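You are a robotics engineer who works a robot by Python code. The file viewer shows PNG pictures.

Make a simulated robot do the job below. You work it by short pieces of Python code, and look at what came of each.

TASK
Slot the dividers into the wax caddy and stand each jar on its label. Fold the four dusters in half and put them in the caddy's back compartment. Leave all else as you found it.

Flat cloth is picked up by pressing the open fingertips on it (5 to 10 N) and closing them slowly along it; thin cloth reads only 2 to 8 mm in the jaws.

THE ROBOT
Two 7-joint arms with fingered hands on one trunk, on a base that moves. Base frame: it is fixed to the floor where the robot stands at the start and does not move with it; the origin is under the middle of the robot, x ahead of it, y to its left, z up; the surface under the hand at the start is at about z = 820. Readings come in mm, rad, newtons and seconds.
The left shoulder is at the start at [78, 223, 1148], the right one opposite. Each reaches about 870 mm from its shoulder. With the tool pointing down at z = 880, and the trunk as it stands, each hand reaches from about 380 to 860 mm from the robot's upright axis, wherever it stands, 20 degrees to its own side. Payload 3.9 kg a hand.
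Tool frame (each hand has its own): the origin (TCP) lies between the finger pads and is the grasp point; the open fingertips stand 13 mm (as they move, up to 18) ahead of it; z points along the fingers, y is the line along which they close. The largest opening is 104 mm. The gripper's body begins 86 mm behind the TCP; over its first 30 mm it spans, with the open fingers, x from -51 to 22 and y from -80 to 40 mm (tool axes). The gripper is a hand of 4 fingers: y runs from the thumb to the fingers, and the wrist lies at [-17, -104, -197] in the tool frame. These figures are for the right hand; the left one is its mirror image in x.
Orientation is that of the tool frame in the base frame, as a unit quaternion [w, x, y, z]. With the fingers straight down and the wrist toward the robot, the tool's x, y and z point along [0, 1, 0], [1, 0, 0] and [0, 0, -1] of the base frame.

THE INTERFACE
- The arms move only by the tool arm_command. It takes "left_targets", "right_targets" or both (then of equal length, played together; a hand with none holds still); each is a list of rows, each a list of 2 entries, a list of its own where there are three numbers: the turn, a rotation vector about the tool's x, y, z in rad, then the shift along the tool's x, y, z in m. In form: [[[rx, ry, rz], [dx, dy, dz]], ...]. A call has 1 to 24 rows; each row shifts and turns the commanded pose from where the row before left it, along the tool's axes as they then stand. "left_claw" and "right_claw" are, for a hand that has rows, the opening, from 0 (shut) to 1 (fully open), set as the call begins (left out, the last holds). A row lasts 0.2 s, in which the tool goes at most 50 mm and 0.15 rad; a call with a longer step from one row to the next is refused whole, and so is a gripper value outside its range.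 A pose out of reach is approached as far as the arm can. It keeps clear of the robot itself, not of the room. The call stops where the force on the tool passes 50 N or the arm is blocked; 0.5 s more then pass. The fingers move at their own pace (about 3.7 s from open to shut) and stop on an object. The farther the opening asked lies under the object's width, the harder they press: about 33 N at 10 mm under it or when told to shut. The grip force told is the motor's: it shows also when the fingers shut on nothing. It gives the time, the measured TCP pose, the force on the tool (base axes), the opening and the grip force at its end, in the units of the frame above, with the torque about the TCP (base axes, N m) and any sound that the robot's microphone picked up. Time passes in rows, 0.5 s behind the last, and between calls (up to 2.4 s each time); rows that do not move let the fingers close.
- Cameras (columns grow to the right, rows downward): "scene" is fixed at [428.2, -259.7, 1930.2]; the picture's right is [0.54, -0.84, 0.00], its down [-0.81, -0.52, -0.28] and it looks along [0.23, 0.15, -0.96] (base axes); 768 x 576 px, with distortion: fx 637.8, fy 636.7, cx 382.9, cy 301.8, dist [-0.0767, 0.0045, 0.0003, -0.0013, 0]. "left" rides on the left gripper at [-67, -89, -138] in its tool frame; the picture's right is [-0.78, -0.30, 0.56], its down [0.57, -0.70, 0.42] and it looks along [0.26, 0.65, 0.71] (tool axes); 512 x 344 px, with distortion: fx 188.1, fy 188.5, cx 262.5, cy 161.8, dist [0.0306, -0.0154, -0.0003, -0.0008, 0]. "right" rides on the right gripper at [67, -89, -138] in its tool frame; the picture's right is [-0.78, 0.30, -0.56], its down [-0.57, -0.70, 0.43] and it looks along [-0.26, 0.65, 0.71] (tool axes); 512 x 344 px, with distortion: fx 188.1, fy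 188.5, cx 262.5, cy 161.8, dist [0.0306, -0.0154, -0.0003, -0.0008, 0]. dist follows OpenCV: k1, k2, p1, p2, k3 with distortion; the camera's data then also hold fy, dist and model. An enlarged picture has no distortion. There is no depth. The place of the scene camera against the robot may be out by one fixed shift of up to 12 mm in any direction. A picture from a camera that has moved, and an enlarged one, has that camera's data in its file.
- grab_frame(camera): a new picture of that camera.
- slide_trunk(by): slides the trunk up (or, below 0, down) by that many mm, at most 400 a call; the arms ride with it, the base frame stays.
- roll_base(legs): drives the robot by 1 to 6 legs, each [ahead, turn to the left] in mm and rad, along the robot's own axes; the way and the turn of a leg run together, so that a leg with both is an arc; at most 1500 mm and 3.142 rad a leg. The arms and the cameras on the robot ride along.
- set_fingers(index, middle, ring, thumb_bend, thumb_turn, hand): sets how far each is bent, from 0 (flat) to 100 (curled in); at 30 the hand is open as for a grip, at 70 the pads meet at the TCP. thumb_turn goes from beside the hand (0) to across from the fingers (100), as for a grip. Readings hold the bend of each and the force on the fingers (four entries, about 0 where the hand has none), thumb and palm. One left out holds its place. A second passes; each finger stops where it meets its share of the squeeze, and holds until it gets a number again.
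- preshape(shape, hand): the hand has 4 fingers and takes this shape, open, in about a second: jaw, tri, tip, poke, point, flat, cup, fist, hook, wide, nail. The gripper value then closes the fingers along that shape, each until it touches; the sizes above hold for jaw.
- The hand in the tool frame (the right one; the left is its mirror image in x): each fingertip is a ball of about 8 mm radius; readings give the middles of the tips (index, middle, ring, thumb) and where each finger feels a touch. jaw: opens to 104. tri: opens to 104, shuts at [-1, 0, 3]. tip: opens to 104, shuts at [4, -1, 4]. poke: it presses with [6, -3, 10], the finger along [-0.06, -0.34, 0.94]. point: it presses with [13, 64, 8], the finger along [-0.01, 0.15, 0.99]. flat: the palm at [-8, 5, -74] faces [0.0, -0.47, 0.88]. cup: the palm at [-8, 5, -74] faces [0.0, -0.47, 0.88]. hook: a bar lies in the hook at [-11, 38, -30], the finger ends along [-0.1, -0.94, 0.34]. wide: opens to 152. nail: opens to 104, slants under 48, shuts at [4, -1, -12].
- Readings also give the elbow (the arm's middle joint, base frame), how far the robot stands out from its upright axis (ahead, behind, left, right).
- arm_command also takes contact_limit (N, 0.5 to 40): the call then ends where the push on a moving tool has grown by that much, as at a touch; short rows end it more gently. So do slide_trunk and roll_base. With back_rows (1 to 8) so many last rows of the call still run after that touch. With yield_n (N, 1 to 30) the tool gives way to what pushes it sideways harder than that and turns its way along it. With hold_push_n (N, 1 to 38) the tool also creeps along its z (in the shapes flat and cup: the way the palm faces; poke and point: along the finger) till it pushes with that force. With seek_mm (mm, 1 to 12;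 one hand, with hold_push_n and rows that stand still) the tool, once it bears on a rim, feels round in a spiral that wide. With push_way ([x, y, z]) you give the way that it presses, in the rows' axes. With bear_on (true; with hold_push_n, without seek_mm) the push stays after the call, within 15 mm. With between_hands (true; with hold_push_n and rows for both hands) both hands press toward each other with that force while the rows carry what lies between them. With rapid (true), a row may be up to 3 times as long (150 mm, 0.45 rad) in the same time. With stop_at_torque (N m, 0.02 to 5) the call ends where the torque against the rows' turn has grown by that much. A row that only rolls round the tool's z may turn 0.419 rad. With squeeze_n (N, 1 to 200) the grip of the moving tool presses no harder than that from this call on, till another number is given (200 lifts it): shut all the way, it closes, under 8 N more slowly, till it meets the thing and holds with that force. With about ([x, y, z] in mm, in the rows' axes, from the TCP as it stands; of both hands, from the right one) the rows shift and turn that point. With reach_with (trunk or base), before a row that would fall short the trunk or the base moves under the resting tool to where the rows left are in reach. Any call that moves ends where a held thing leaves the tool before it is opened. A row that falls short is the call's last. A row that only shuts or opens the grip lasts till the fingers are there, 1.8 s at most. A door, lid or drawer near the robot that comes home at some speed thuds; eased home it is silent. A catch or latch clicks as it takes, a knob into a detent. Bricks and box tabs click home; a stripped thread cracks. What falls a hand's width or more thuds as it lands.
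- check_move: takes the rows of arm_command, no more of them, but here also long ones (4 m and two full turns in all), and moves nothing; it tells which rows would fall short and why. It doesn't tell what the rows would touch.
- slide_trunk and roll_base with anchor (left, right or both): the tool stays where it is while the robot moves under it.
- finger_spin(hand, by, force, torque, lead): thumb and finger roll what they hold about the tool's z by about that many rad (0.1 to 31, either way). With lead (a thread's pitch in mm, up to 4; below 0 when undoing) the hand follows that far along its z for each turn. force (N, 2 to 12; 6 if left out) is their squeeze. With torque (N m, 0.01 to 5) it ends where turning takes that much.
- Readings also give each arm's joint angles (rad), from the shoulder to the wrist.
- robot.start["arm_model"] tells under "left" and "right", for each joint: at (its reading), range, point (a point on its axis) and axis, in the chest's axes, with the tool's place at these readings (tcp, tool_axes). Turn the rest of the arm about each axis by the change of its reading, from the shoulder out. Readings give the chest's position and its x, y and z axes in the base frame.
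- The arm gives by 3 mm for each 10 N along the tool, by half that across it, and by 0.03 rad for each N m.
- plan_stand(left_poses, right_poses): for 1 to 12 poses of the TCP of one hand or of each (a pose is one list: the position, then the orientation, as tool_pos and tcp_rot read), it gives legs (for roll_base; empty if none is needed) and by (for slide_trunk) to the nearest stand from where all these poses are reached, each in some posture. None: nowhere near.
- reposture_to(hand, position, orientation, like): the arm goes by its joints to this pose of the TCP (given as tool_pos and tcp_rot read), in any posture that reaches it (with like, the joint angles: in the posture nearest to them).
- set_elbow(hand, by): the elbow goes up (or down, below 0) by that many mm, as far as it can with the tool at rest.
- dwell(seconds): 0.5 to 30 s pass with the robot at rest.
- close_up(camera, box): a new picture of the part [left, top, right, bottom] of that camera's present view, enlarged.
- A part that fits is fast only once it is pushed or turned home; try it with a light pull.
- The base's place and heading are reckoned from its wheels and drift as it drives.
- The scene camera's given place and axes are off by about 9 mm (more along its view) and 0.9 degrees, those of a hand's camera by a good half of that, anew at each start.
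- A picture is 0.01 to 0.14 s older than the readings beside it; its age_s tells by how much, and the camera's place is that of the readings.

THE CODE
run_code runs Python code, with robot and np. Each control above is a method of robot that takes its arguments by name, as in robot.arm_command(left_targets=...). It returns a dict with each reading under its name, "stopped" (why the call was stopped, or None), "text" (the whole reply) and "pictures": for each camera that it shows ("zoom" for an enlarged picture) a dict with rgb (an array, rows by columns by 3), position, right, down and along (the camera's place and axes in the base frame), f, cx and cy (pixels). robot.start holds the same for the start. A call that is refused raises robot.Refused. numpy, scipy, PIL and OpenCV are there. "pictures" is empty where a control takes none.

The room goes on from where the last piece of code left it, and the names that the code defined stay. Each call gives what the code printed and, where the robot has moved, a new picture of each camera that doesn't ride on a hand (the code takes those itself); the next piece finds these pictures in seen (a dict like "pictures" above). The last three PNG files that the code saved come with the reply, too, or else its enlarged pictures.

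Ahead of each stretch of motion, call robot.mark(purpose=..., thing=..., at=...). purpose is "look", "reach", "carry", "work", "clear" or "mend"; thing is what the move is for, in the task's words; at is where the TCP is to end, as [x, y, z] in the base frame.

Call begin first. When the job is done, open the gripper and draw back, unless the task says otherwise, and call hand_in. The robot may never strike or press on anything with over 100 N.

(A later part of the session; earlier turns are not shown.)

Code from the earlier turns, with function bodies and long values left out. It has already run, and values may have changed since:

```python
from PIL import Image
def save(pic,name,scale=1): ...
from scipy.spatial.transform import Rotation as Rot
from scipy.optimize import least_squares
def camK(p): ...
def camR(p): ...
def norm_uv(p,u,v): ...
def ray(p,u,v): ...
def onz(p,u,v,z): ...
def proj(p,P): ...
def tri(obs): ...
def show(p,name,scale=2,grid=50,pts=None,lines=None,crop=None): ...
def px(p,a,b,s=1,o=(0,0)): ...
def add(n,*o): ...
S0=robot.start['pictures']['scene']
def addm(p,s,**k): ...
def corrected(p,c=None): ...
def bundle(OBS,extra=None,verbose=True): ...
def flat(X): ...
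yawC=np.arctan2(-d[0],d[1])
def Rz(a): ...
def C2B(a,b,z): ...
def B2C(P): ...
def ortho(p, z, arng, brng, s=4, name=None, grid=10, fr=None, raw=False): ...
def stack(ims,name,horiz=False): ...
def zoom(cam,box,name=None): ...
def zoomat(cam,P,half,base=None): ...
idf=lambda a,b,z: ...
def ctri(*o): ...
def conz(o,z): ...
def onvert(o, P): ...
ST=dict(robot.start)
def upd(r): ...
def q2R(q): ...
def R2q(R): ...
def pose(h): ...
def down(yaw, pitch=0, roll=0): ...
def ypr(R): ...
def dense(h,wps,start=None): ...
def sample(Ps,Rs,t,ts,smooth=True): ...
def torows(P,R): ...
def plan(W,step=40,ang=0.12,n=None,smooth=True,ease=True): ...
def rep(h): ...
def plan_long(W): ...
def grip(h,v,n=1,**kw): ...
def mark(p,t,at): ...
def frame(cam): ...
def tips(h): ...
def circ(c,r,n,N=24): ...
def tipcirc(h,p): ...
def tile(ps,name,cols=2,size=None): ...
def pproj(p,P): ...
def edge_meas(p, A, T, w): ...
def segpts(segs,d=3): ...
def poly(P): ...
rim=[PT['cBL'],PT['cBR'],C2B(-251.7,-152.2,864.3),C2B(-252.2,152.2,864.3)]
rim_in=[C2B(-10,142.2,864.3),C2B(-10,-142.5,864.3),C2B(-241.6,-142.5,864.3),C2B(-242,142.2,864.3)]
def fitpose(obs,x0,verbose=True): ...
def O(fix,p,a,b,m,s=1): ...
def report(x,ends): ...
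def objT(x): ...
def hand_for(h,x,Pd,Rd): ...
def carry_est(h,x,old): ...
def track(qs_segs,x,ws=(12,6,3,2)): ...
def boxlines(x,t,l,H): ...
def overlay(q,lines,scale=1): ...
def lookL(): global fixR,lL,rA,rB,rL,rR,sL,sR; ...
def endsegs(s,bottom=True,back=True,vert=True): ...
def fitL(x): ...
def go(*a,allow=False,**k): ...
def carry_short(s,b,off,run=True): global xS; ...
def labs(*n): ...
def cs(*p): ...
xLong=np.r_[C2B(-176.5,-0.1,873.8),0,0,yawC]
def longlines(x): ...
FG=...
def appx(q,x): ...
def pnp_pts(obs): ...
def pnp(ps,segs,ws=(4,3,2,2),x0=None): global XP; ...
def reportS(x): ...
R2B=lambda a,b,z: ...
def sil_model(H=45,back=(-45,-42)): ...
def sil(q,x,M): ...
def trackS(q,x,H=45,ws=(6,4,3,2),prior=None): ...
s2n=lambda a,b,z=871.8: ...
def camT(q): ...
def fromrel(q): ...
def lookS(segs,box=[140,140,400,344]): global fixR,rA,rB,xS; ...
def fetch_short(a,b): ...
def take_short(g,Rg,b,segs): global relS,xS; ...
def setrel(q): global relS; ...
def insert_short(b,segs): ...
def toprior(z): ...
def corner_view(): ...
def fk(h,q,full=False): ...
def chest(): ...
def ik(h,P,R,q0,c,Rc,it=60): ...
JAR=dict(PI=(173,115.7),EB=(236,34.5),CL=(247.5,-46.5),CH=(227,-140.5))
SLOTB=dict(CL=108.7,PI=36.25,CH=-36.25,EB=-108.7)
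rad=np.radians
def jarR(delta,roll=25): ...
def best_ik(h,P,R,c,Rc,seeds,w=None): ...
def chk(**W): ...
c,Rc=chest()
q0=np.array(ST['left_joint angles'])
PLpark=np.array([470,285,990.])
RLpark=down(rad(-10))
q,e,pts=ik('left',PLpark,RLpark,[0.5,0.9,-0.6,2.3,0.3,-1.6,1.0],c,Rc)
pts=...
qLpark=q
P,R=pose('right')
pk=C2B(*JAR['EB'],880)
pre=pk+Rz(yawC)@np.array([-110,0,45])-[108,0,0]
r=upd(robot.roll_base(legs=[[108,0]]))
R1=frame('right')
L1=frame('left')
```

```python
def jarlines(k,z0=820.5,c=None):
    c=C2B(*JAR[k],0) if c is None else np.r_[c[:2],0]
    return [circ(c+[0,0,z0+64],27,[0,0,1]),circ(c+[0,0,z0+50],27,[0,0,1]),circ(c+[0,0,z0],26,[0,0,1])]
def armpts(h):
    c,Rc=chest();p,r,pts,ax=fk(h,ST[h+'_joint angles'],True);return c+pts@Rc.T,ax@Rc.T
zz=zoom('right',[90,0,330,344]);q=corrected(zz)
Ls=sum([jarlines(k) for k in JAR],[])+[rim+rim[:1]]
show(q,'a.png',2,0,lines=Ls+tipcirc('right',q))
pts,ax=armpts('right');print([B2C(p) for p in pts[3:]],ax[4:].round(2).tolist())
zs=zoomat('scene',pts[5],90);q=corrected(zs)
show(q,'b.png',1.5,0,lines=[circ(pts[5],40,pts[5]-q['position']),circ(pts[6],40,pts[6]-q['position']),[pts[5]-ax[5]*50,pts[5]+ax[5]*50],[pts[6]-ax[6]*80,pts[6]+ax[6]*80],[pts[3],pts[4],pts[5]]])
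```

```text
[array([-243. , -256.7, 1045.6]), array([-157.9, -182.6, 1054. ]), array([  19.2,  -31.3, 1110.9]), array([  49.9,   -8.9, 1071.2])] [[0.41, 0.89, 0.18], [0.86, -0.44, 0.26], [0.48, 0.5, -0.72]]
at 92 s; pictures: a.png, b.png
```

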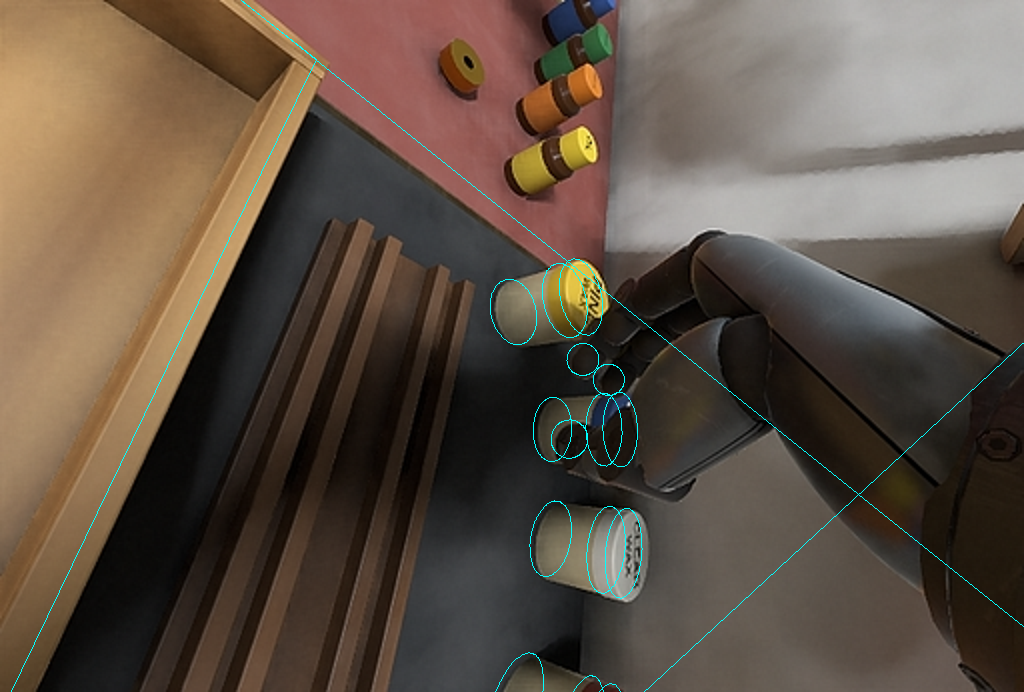

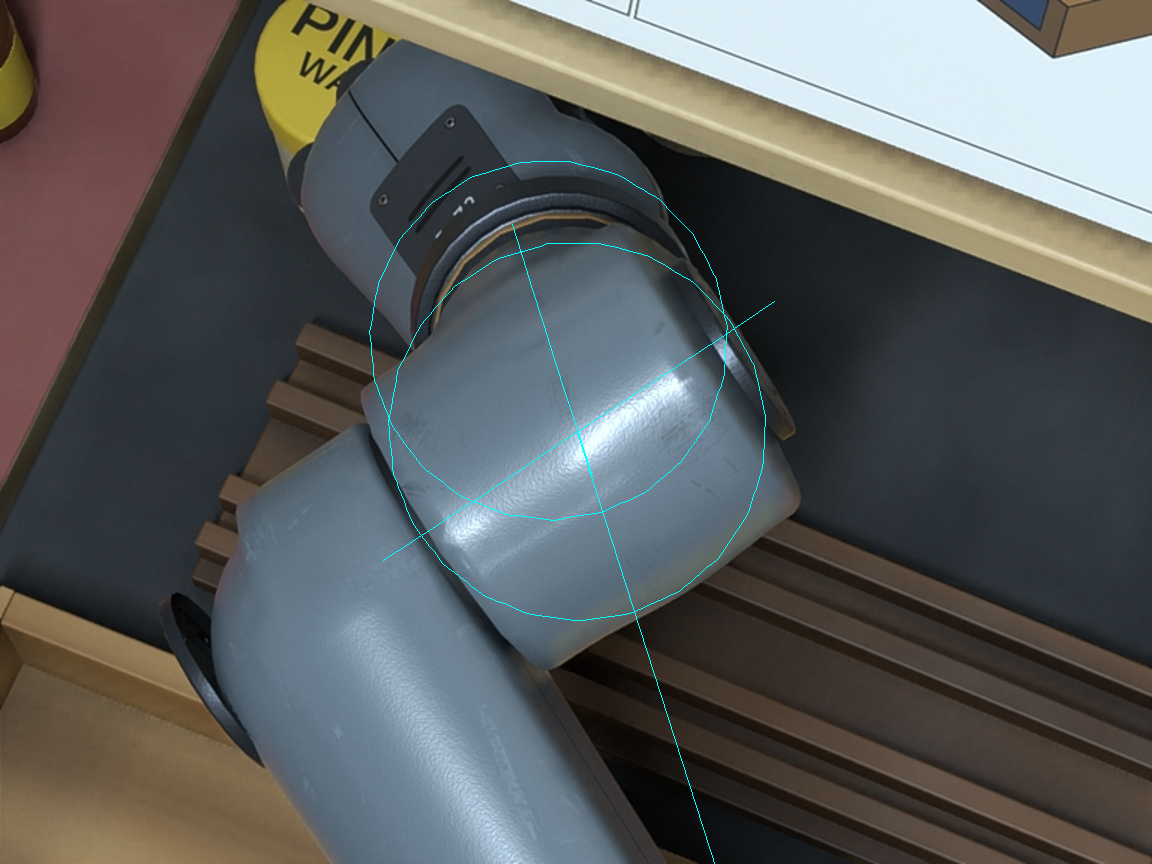

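```python
zj=zoom('right',[200,115,320,200]);zk=zoom('right',[215,225,335,315]);zc=zoom('right',[50,0,170,90])
ims=[overlay(corrected(z),sum([jarlines(k) for k in JAR],[])+[[rim[1],rim[0],C2B(-80,152.1,864.3)]],1.4) for z in(zj,zk)]
stack(ims,'a.png',True); show(corrected(zc),'b.png',1.5,0,lines=[[C2B(0,20,864.3),rim[0],C2B(-80,152.1,864.3)],[C2B(-10,20,864.3),rim_in[0],C2B(-80,142.2,864.3)]])
```

```text
at 92 s; pictures: a.png, b.png
```

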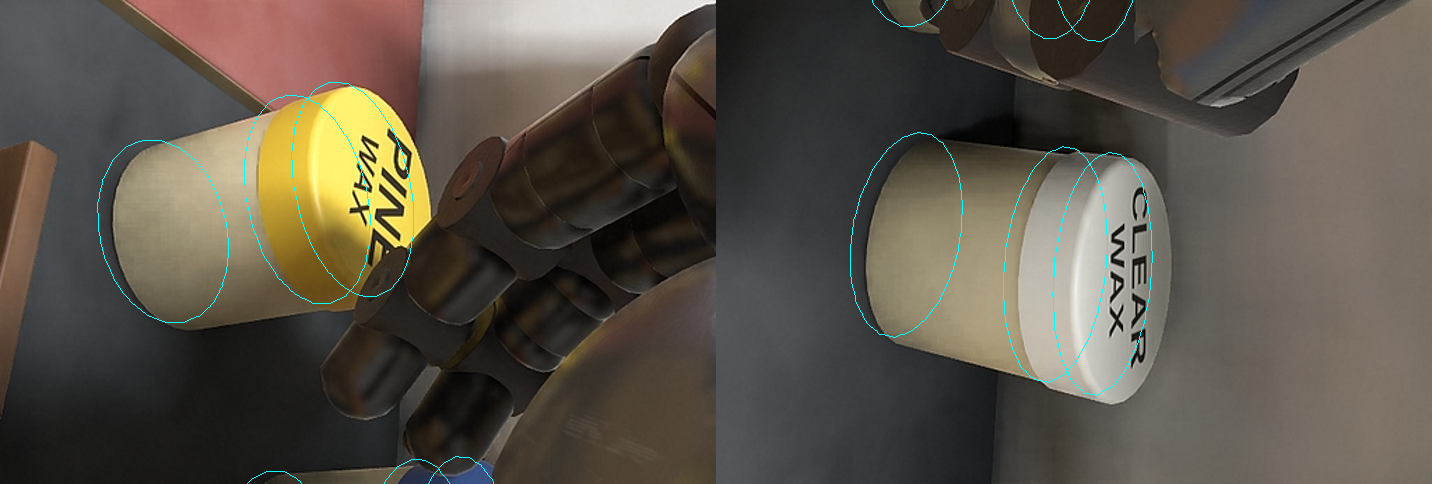

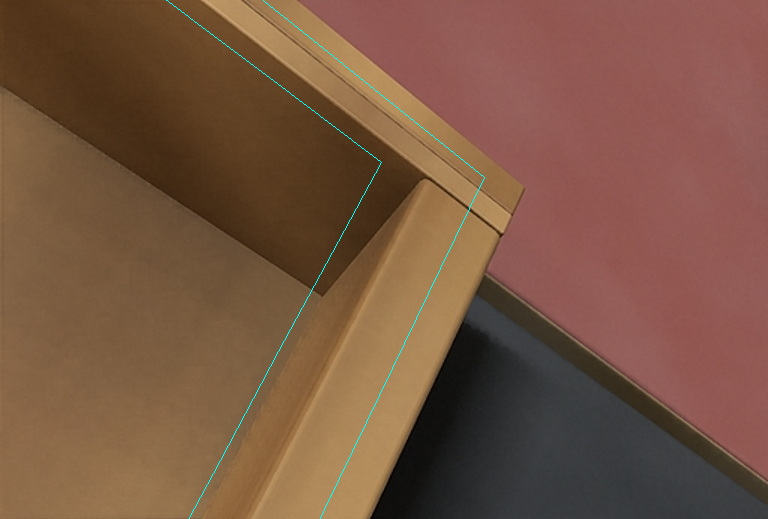

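```python
def shifted(z,X,du,dv,s):
    u,v=pproj(corrected(z),X)[0];return ((z,u+du/s,v+dv/s),X)
x0=pnp_pts([(px(zc,524,188,1.5),rim[0]),(px(zc,428,178,1.5),rim_in[0]),(px(zc,322,296,1.5),C2B(-10,142.2,828.8)),
 shifted(zj,C2B(*JAR['PI'],884.5),17,6,1.4),shifted(zk,C2B(*JAR['CL'],884.5),19,7,1.4),shifted(zj,C2B(*JAR['PI'],820.5),13,6,1.4),shifted(zk,C2B(*JAR['CL'],820.5),14,6,1.4)])
q=appx(corrected(zj),x0);P,R=pose('right')
def tcp_off(q,x,h='right'):
    P,_=pose(h);c=q['position'];return c+x[:3]+Rot.from_rotvec(x[3:]).apply(P-c)-P
off=tcp_off(corrected(zj),x0);print('true-told',off,Rz(yawC).T@off)
ims=[overlay(appx(corrected(z),x0),sum([jarlines(k) for k in JAR],[]),1.4) for z in(zj,zk)]
stack(ims,'a.png',True)
```

```text
pts [-4.1 -2.4 -4.8] [ 0.6 -0.3  0.3] [ 0.5  2.1 -1.8 -1.2  1.  -1.4 -0.3  0.7 -0.8 -1.5  1.1  1.1  0.8  0.8]
true-told [-3.9 -0.7 -3.5] [-4.  -0.  -3.5]
at 92 s; pictures: a.png
```

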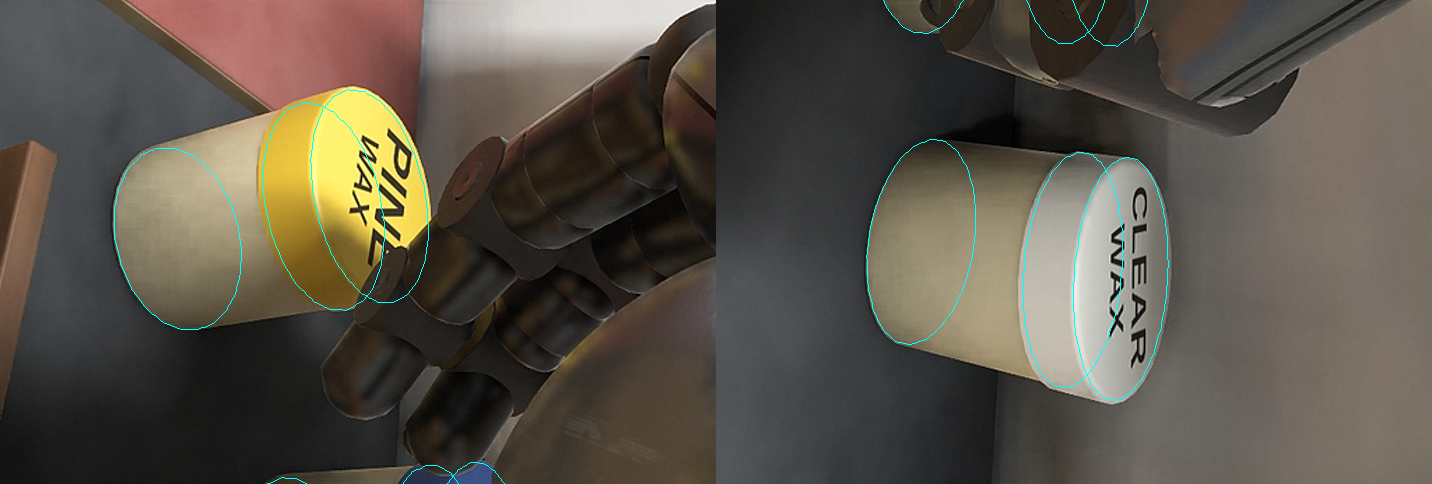

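```python
OFFP=off.copy();XPJ=x0.copy()
def jar_pose(k,dl):
    R=jarR(dl);xh=R[:,0].copy();xh[2]=0;xh/=np.linalg.norm(xh)
    return C2B(*JAR[k],880.5)+1.9*xh-OFFP,R,xh
def jar_view(k,x=None):
    z=zoom('right',[195,140,345,290]);q=appx(corrected(z),XPJ if x is None else x)
    show(q,'a.png',2,0,lines=jarlines(k)+tipcirc_off(q));return z
def tipcirc_off(q): return [circ(t+OFFP,8,t-q['position']) for t in tips('right')[[0,1,3]]]
g,Rg,xh=jar_pose('EB',65)
mark('reach','ebony jar',g)
W=[(g+xh*50+[0,0,26],Rg),(g+xh*18+[0,0,14],Rg)]
go(right=W,rc=0.69,step=12)
z=jar_view('EB')
zs=zoomat('scene',armpts('right')[0][5],120);save(zs,'b.png')
```

```text
right [844.2  43.  897.5] [74.85, -0.14, -24.69] F [0.1, 0.2, 0.0] M [-0.02, 0.01, -0.01] gap 69.1 grip 0.0 elb [469.9, -251.1, 1062.9]
["right joints allow a turn about the tool's z of: [2.094, -0.524]"]
at 95 s; pictures: scene, a.png, b.png
```

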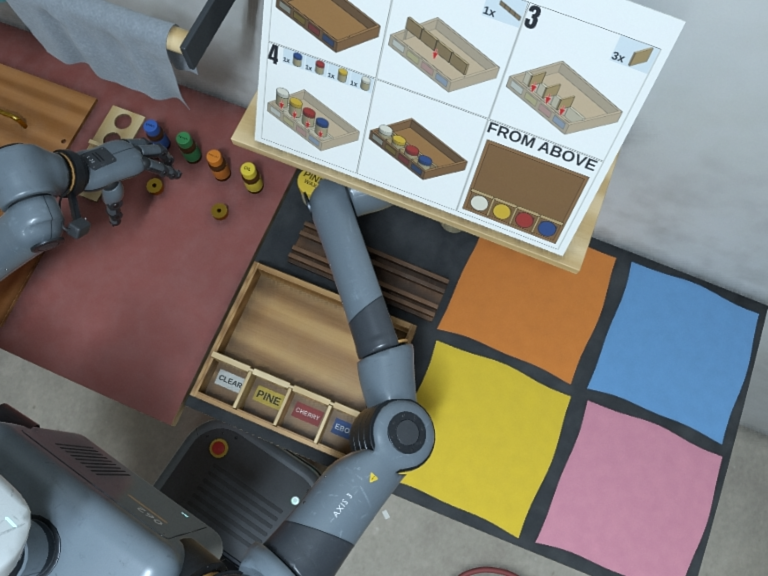

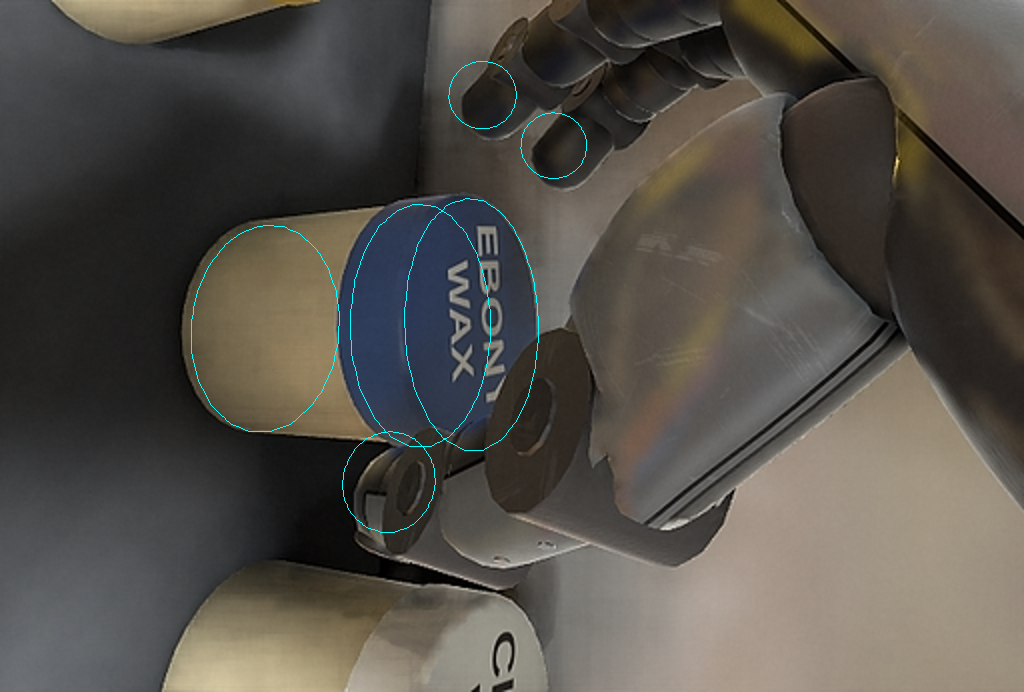

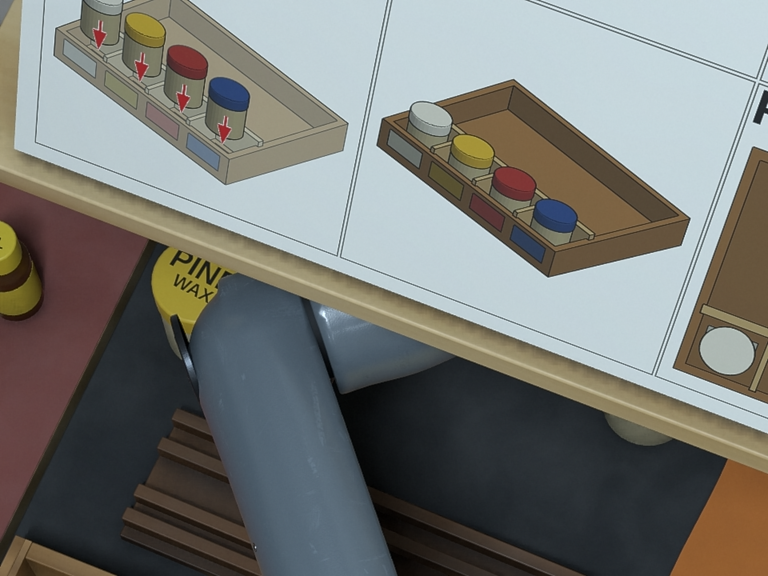

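```python
g=g+[0,0,-1]+xh*0.5
go(right=[(g,Rg)],step=8)
grip('right',0.3,n=3,squeeze_n=15)
z=jar_view('EB')
```

```text
right [860.6  37.8 883.2] [75.31, -0.11, -25.26] F [0.1, 0.2, 0.5] M [-0.05, 0.05, 0.0] gap 69.1 grip 0.2 elb [471.9, -236.9, 1063.9]
["right joints allow a turn about the tool's z of: [2.094, -0.349]"]
right [860.5  38.6 883.3] [75.31, -0.11, -25.26] F [-0.2, 0.6, 0.3] M [-0.01, 0.01, -0.03] gap 44.3 grip 15.2 elb [471.9, -236.9, 1063.9]
[[11.0, 32.1, 4.3], [-10.2, 27.8, 2.0], [-30.2, -6.5, -59.7], [-1.3, -30.7, 2.9]] [8.8, 5.1, 0.1, 0.0, 13.1, 0.0] None
at 97 s; pictures: scene, a.png
```

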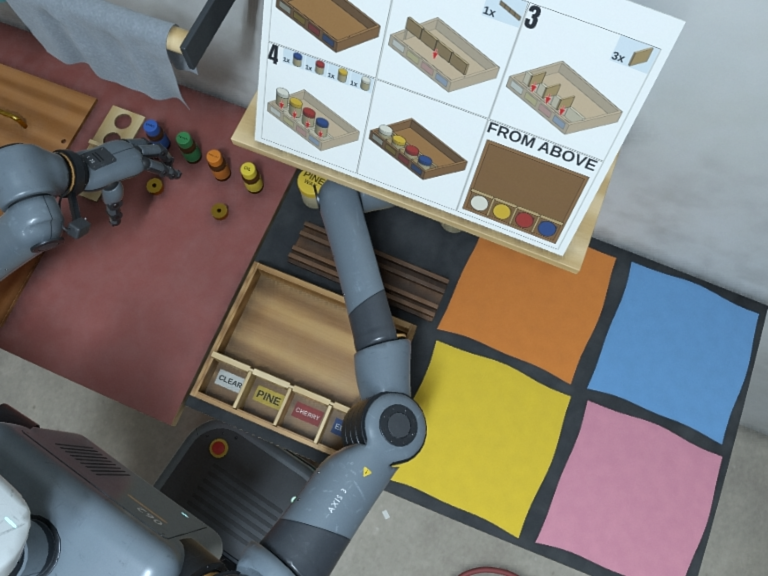

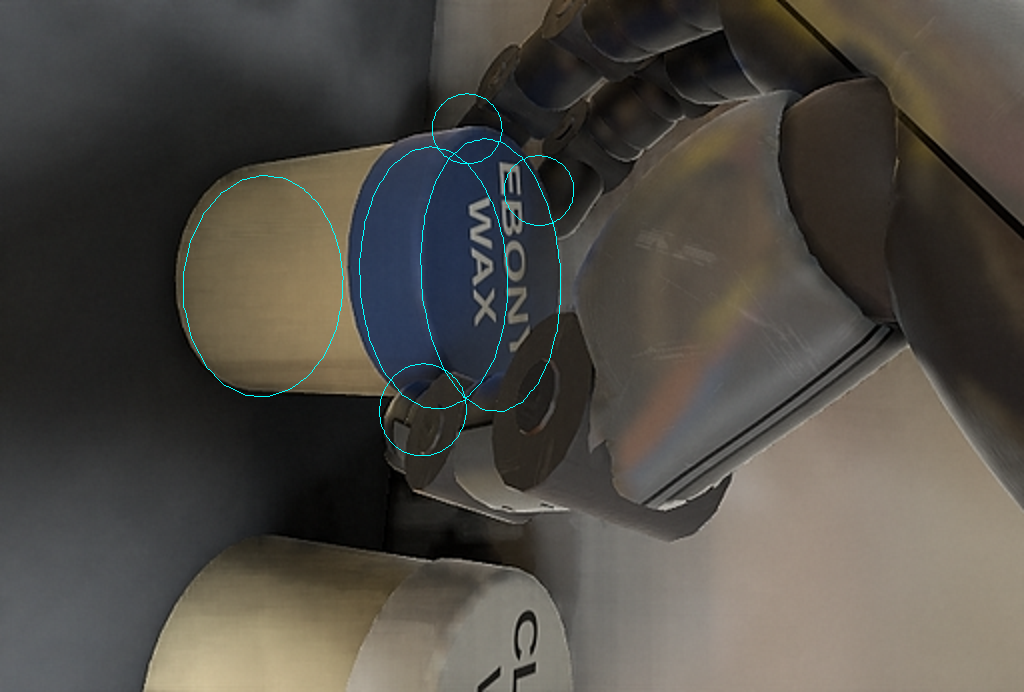

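```python
NAME=dict(EB='ebony jar',CH='cherry jar',PI='pine jar',CL='clear jar')
def carry_jar(k,dl,dp,offp,side=0):
    P,R=pose('right');a0,b0,_=B2C(P);z0=P[2]
    Rp=jarR(dp);xh=Rp[:,0].copy();xh[2]=0;xh/=np.linalg.norm(xh)
    pl=C2B(-211.3,SLOTB[k],z0+60)-offp-xh*0.0
    W=[(P+[0,0,9],R),(C2B(min(a0-25,190),b0+side*.5,z0+22),R),(C2B(135,b0+side,z0+30),R),(C2B(45,(b0+side)*.8+.2*SLOTB[k],z0+66),jarR(dl+.15*(dp-dl))),(C2B(-100,(b0+side)*.3+.7*SLOTB[k],z0+72),jarR(dl+.7*(dp-dl))),(pl,Rp)]
    r=go(right=W,check=True);assert 'every row is in reach' in r['text']
    mark('carry',NAME[k],pl)
    go(right=W,step=30,ang=0.125);print(ST['right_fingertips'],ST['right_finger forces'],ST['right_joint angles'])
    R1=frame('right');show(R1,'a.png',2,0)
carry_jar('EB',65,145,np.array([-4,-2,0.]))
```

```text
18 rows: every row is in reach
right fingertips at the last pose, as now bent (base frame): [[416.0, -174.0, 937.0], [427.0, -158.0, 946.0], [455.0, -182.0, 1012.0], [477.0, -192.0, 942.0]]
right [ 447.4 -179.8  944.7] [154.89, 0.1, -25.11] F [-0.3, 0.4, -0.6] M [-0.07, -0.07, 0.01] gap 44.0 grip 15.6 elb [240.3, -507.0, 1132.0]
["right joints allow a turn about the tool's z of: [1.396, -0.873]"]
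[[11.0, 32.1, 4.3], [-10.2, 27.8, 2.0], [-30.1, -3.8, -64.3], [-0.5, -31.6, 3.4]] [9.6, 4.7, 0.0, 0.0, 14.1, 0.0] [0.276, 1.501, -0.164, 2.374, 2.335, -1.463, -1.955]
at 102 s; pictures: scene, a.png
```

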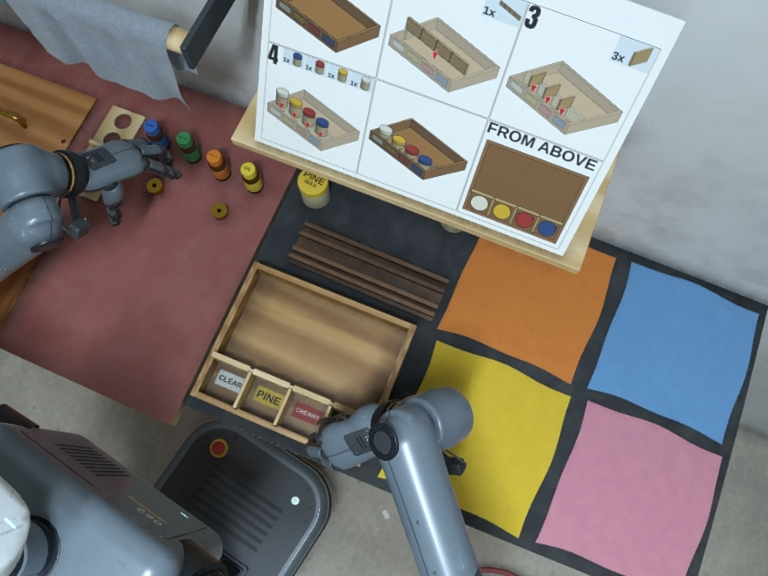

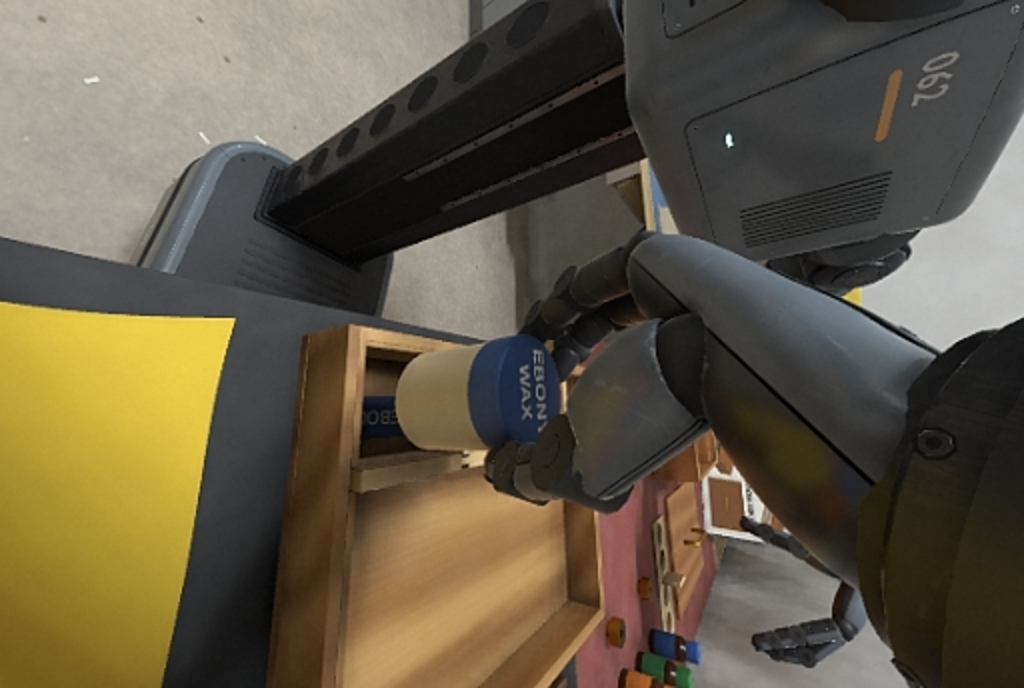

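```python
zg=z  # picture at the grasp
z=zoom('right',[195,140,345,290]); zA=zoom('right',[130,140,330,344])
stack([Image.fromarray(zg['rgb']),Image.fromarray(z['rgb'])],'a.png',True)
cad=[[C2B(-251.7,60,864.3),rim[2],C2B(-60,-152.2,864.3)],[C2B(-241.6,-76,864.3),rim_in[2],C2B(-182,-142.5,864.3)],[rim[3],rim[0],C2B(0,60,864.3)],[rim[2],rim[2]-[0,0,43.8],C2B(-60,-152.2,820.5)]]
show(corrected(zA),'b.png',2.5,0,lines=cad+longlines(xLong))
```

```text
at 102 s; pictures: a.png, b.png
```

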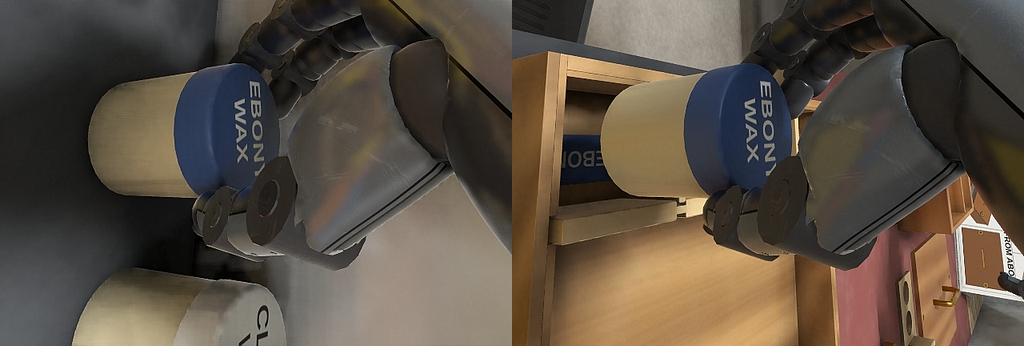

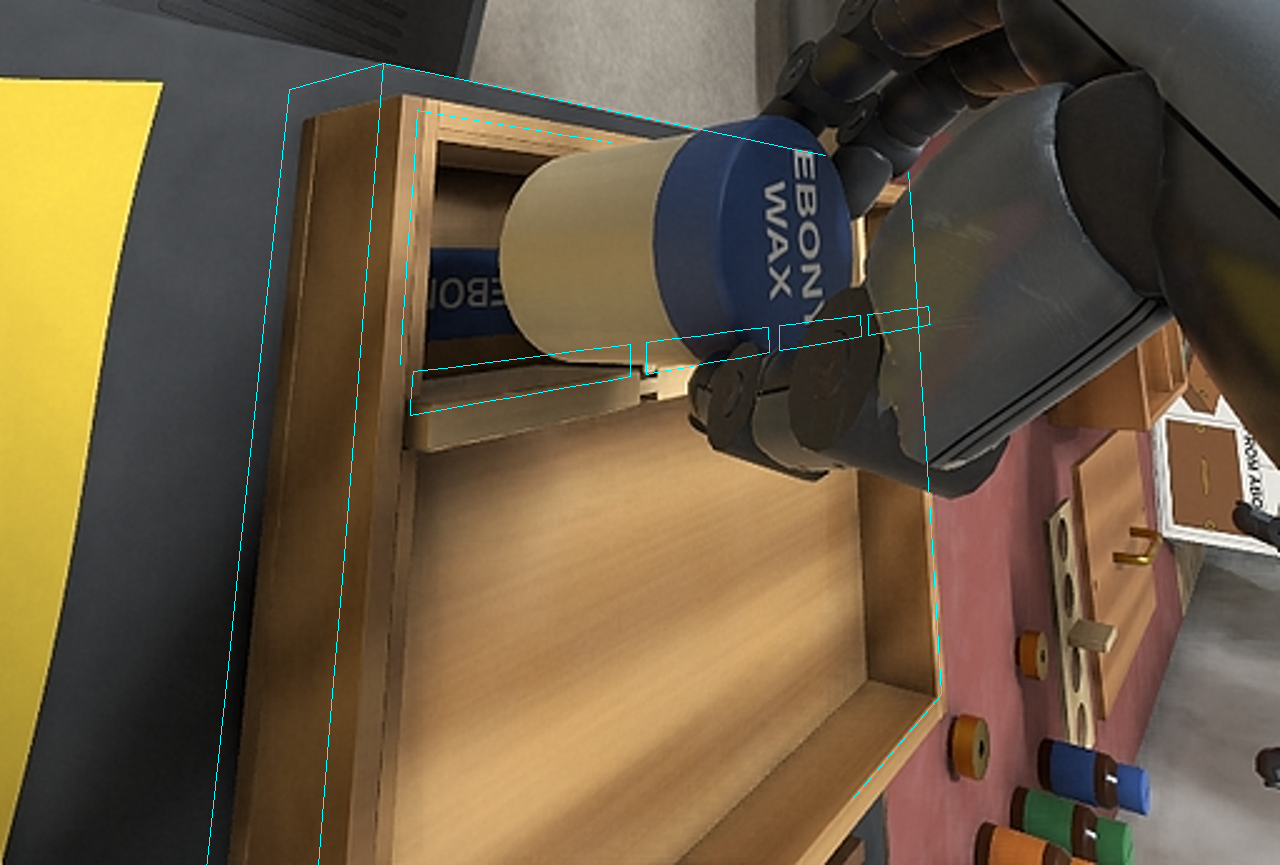

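```python
x1=pnp_pts([(px(zA,403,96,2.5),rim[2]),(px(zA,304,121,2.5),rim[2]-[0,0,43.8]),(px(zA,438,141,2.5),rim_in[2]),(px(zA,427,452,2.5),C2B(-171.8,-145.6,873.6)),(px(zA,640,404,2.5),C2B(-171.8,-76.5,873.6)),(px(zA,944,707,2.5),rim[0]),(px(zA,868,681,2.5),C2B(-10,142.2,828.8))])
print('true-told',Rz(yawC).T@tcp_off(corrected(zA),x1))
def fit_jar(q,c0,ws=(10,6,3,2),rb=26.3):
    # upright jar: c = centre of its bottom
    def model(c):
        d=q['position']-c;ph=np.arctan2(d[1],d[0]);A=[];T=[]
        def arc(r,z,a0,a1,n):
            for t in np.linspace(ph+a0,ph+a1,n):A.append(c+[r*np.cos(t),r*np.sin(t),z]);T.append([-np.sin(t),np.cos(t),0])
        arc(rb,0.5,-1.3,1.3,40);arc(27.2,48.5,-1.3,.9,30)
        for s in(1,-1):
            t=ph+s*np.arccos(rb/np.hypot(*d[:2]))
            for zz in np.linspace(4,38,20):A.append(c+[rb*np.cos(t),rb*np.sin(t),zz]);T.append([0,0,1])
        return np.array(A),np.array(T,float)
    c=c0.copy()
    for w in ws:
        m,nn,ok=edge_meas(q,*model(c),w)
        f=lambda c:((pproj(q,model(c)[0])-m)*nn).sum(1)[ok]
        c=least_squares(f,c,loss='cauchy',f_scale=max(.5,w/4)).x
    print('jar',B2C(c),'med',np.median(abs(f(c))).round(2));return c,model(c)[0]
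qg=appx(corrected(zg),XPJ);cg,_=fit_jar(qg,C2B(*JAR['EB'],820.5))
qn=appx(corrected(z),x1);c0=qn['position']+camR(qn)@(camR(qg).T@(cg-qg['position']));print(B2C(c0))
cn,pp=fit_jar(qn,c0)
show(qn,'a.png',2,0,pts=pp); show(appx(corrected(zA),x1),'b.png',2,0,lines=cad+longlines(xLong))
```

```text
pts [-5.8 -7.  -2.8] [0.5 0.2 0.1] [-0.3  0.2  0.2 -0.7 -1.1  0.7  0.6 -0.6  0.5  0.1  0.1  1.4 -0.  -1.1]
true-told [-7.5 -5.  -1.3]
jar [232.6  35.9 821.8] med 0.23
[-214.2 -112.9  885.6]
jar [-213.9 -110.8  883.2] med 0.32
at 102 s; pictures: a.png, b.png
```

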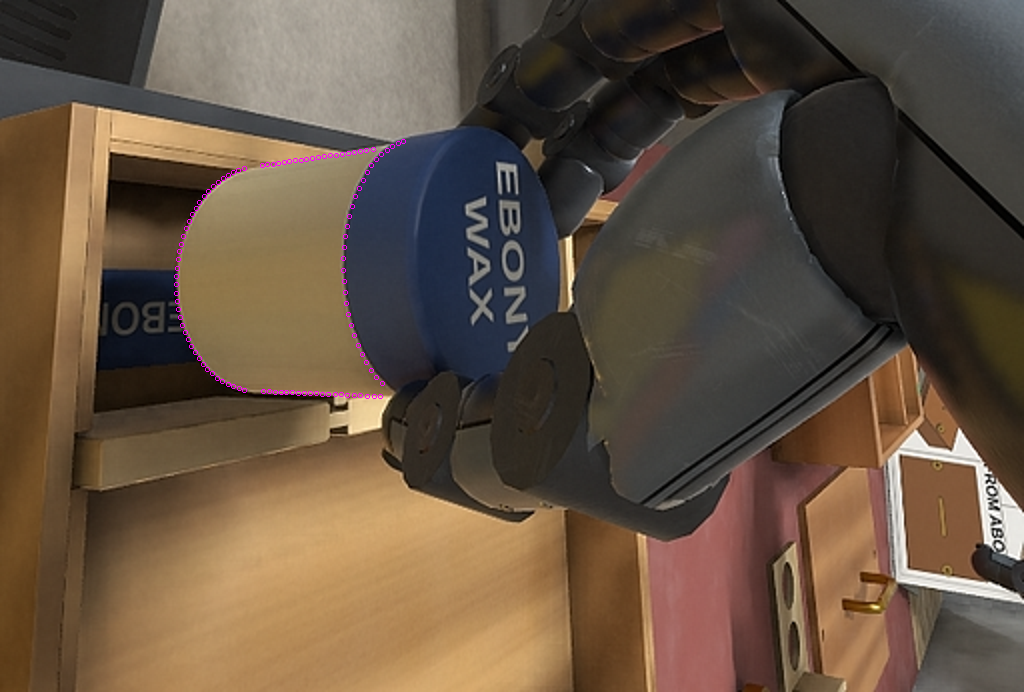

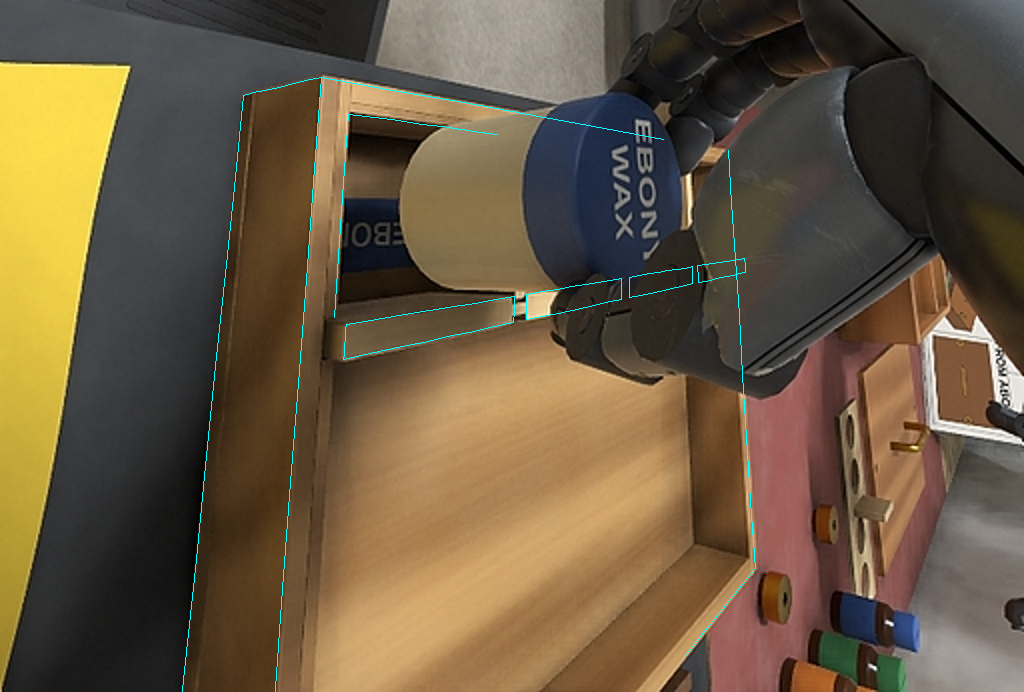

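```python
def lower_jar(k,cb):
    P,R=pose('right');d=Rz(yawC)@np.array([-210.8-cb[0],SLOTB[k]-cb[1],0]);h=cb[2]-828.8
    mark('carry',NAME[k],P+d-[0,0,h])
    r=go(right=[(P+d-[0,0,5],R),(P+d-[0,0,h+5],R)],step=5,smooth=False,ease=False,contact_limit=3)
    print('went down',P[2]-pose('right')[0][2],'expected',h)
    z=zoom('right',[150,140,345,300]);show(z,'a.png',2,0)
lower_jar('EB',(-214,-111.5,884))
```

```text
STOPPED stopped in row 13 (right hand): the force on the tool changed by as much as was asked; the commanded pose now lies on the row's line, as far along as the tool got
right [ 450.6 -177.2  889.4] [154.9, 0.04, -25.02] F [0.0, -0.2, -0.4] M [-0.01, -0.05, -0.01] gap 44.6 grip 15.1 elb [243.0, -503.1, 1101.2]
["right joints allow a turn about the tool's z of: [1.571, -0.873]", "stopped in row 13 (right hand): the force on the tool changed by as much as was asked; the commanded pose now lies on the row's line, as far along as the tool got"]
went down 55.30000000000007 expected 55.200000000000045
at 105 s; pictures: scene, a.png
```

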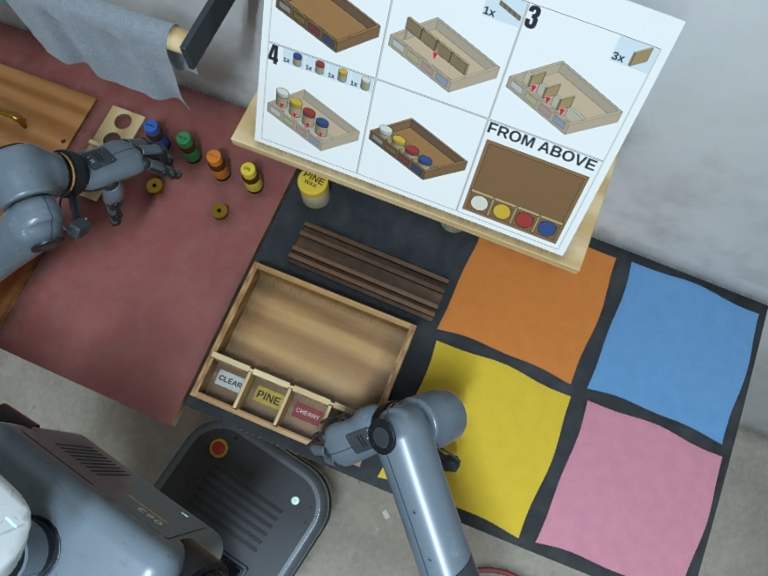

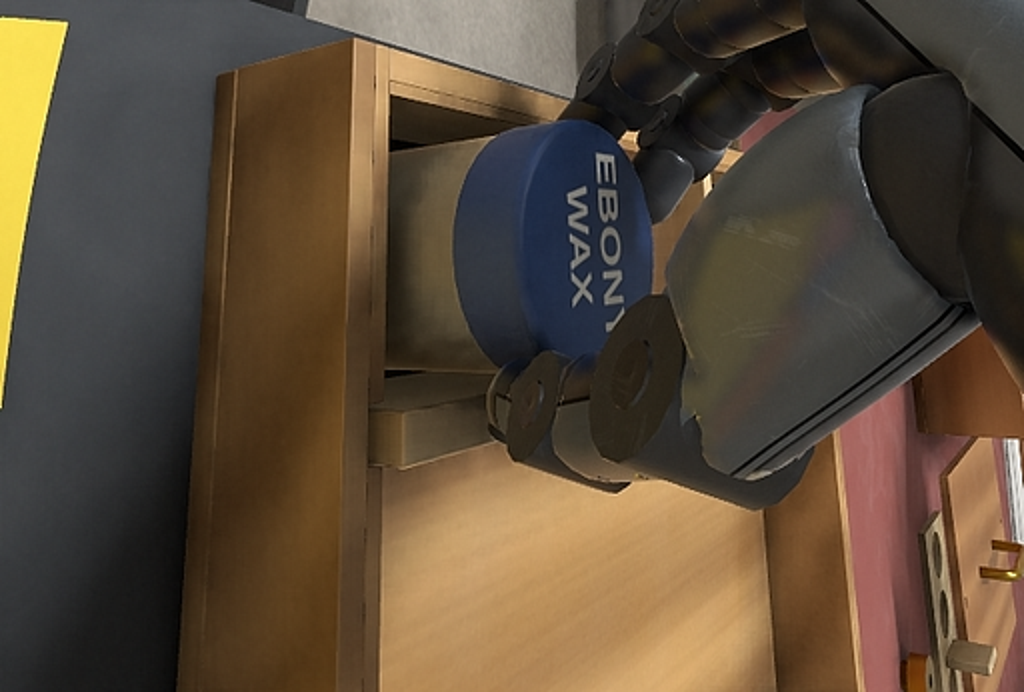

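```python
Pplace,Rplace=pose('right')
def release_and_reach(k,dl,prev,dp=145):
    global g,Rg,xh
    P,R=pose('right');a0,b0,z0=B2C(P)
    mark('clear',NAME[prev],P+[0,0,35])
    grip('right',0.62,n=1)
    g,Rg,xh=jar_pose(k,dl);g=g+xh*3+[0,0,-1]
    gb=B2C(g+xh*55)
    W=[(P+[0,0,26],R),(C2B(a0+30,b0+.1*(gb[1]-b0),z0+48),jarR(dp-.12*(dp-dl))),(C2B(20,b0+.7*(gb[1]-b0),935),jarR(dl+.2*(dp-dl))),(g+xh*55+[0,0,27],Rg),(g+xh*16+[0,0,14],Rg)]
    r=go(right=W+[(g,Rg)],check=True);assert 'every row is in reach' in r['text']
    mark('reach',NAME[k],g)
    go(right=W,rc=0.69,step=34,ang=0.13)
    z=jar_view(k);q=appx(corrected(z),XPJ);c,pp=fit_jar(q,C2B(*JAR[k],820.5),ws=(14,8,4,2));show(q,'a.png',2,0,pts=pp,lines=jarlines(k)+tipcirc_off(q));return c
cj=release_and_reach('CH',60,'EB')
```

```text
right [ 450.6 -177.2  889.6] [154.9, 0.04, -25.02] F [-0.5, 0.0, 0.1] M [0.0, -0.08, -0.03] gap 64.2 grip 0.0 elb [243.0, -503.1, 1101.2]
[[9.6, 39.8, 4.8], [-10.7, 40.6, 3.9], [-29.8, -7.4, -55.1], [0.0, -40.7, 3.7]] [0.0, 0.0, 0.0, 0.1, 0.0, 0.0] None
19 rows: every row is in reach
right fingertips at the last pose, as now bent (base frame): [[886.0, -93.0, 874.0], [904.0, -99.0, 883.0], [881.0, -141.0, 944.0], [867.0, -172.0, 879.0]]
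right [ 864.6 -127.5  895.5] [70.29, 0.17, -24.63] F [-0.1, -0.2, 0.5] M [0.01, 0.03, 0.01] gap 71.0 grip 0.0 elb [443.1, -340.8, 1061.0]
["right joints allow a turn about the tool's z of: [2.793, -0.698]"]
jar [ 223.4 -139.5  821.8] med 0.24
at 111 s; pictures: scene, a.png
```

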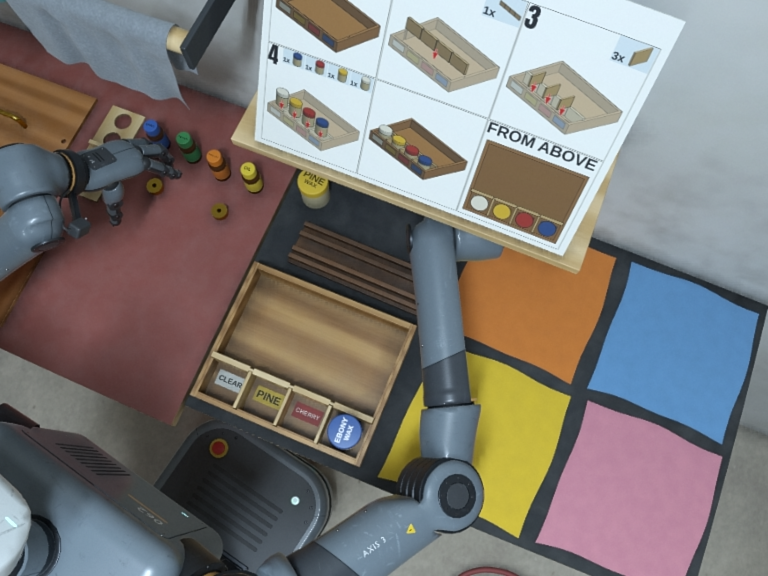

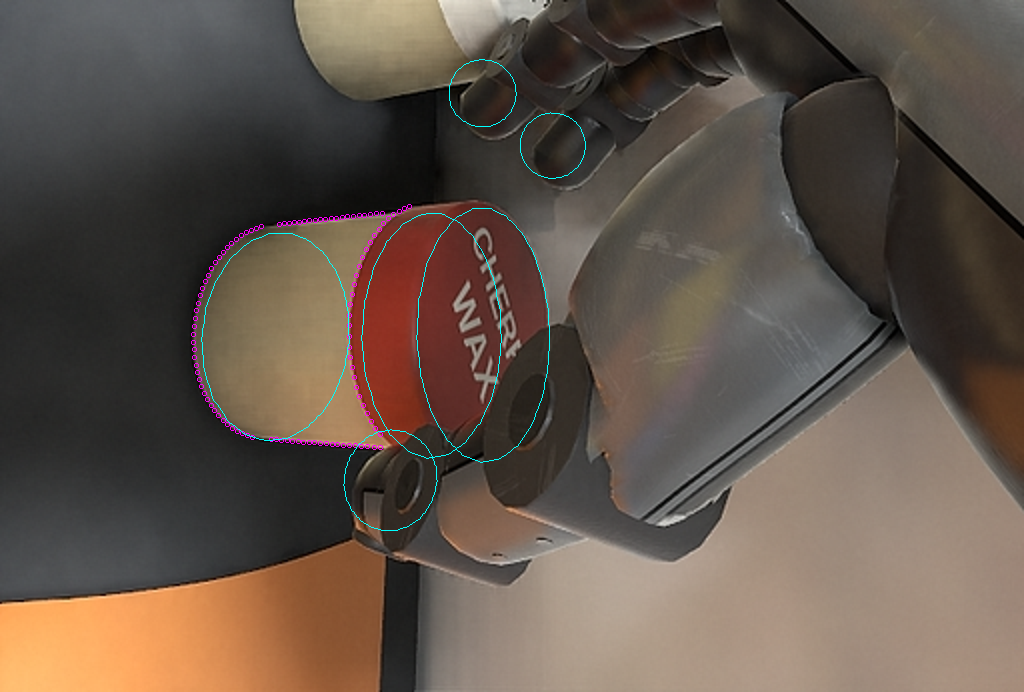

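```python
def take_jar(k,dl,dp,offp,side=0,extra=1.5):
    global zg,cg,qg,g
    g=g+xh*extra
    go(right=[(g,Rg)],step=8)
    grip('right',0.3,n=3,squeeze_n=15)
    assert 38<ST['right_finger_gap']<56
    zg=zoom('right',[195,140,345,290]);qg=appx(corrected(zg),XPJ);cg,_=fit_jar(qg,C2B(JAR[k][0]-3,JAR[k][1]+1,821.5))
    carry_jar(k,dl,dp,offp,side)
    look_jar()
def look_jar():
    global z,zA,x1,cn
    z=zoom('right',[195,140,345,290]); zA=zoom('right',[110,140,330,344])
    qn=appx(corrected(z),x1);c0=qn['position']+camR(qn)@(camR(qg).T@(cg-qg['position']));print('carried',B2C(c0))
    cn,pp=fit_jar(qn,c0)
    show(qn,'a.png',2,0,pts=pp); show(appx(corrected(zA),x1),'b.png',2.5,0,lines=cad+longlines(xLong)+FG)
take_jar('CH',60,145,np.array([-5,-1.1,0]))
```

```text
right [ 879.  -133.6  882.8] [70.25, 0.16, -25.36] F [0.4, 0.2, 0.4] M [-0.04, 0.07, 0.01] gap 71.0 grip 0.1 elb [447.0, -328.9, 1060.1]
["right joints allow a turn about the tool's z of: [2.618, -0.524]"]
right [ 878.8 -133.7  883.1] [70.25, 0.16, -25.36] F [0.1, 0.3, 0.4] M [-0.01, 0.04, 0.0] gap 44.3 grip 14.9 elb [447.0, -328.9, 1060.1]
[[9.5, 31.9, 3.6], [-11.2, 29.4, 4.4], [-30.1, -7.4, -62.2], [0.0, -31.4, 2.8]] [8.1, 6.6, 0.1, 0.0, 14.2, 0.0] None
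jar [ 223.8 -138.7  821.6] med 0.24
18 rows: every row is in reach
right fingertips at the last pose, as now bent (base frame): [[403.0, -103.0, 936.0], [414.0, -87.0, 945.0], [442.0, -112.0, 1012.0], [465.0, -122.0, 941.0]]
right [ 435.6 -109.5  944. ] [155.02, 0.22, -25.06] F [0.0, 0.2, -1.3] M [0.0, 0.01, 0.02] gap 44.6 grip 14.9 elb [284.9, -490.8, 1096.1]
["right joints allow a turn about the tool's z of: [0.524, -0.698]"]
[[9.5, 31.9, 3.6], [-11.2, 29.4, 4.4], [-30.2, -5.6, -63.9], [0.0, -31.4, 2.8]] [8.0, 6.2, 0.0, 0.1, 14.5, 0.0] [0.48, 1.323, -0.365, 2.471, 2.185, -1.393, -1.71]
carried [-211.1  -38.4  884.8]
jar [-211.1  -38.3  884.8] med 0.24
at 118 s; pictures: scene, a.png, b.png
```

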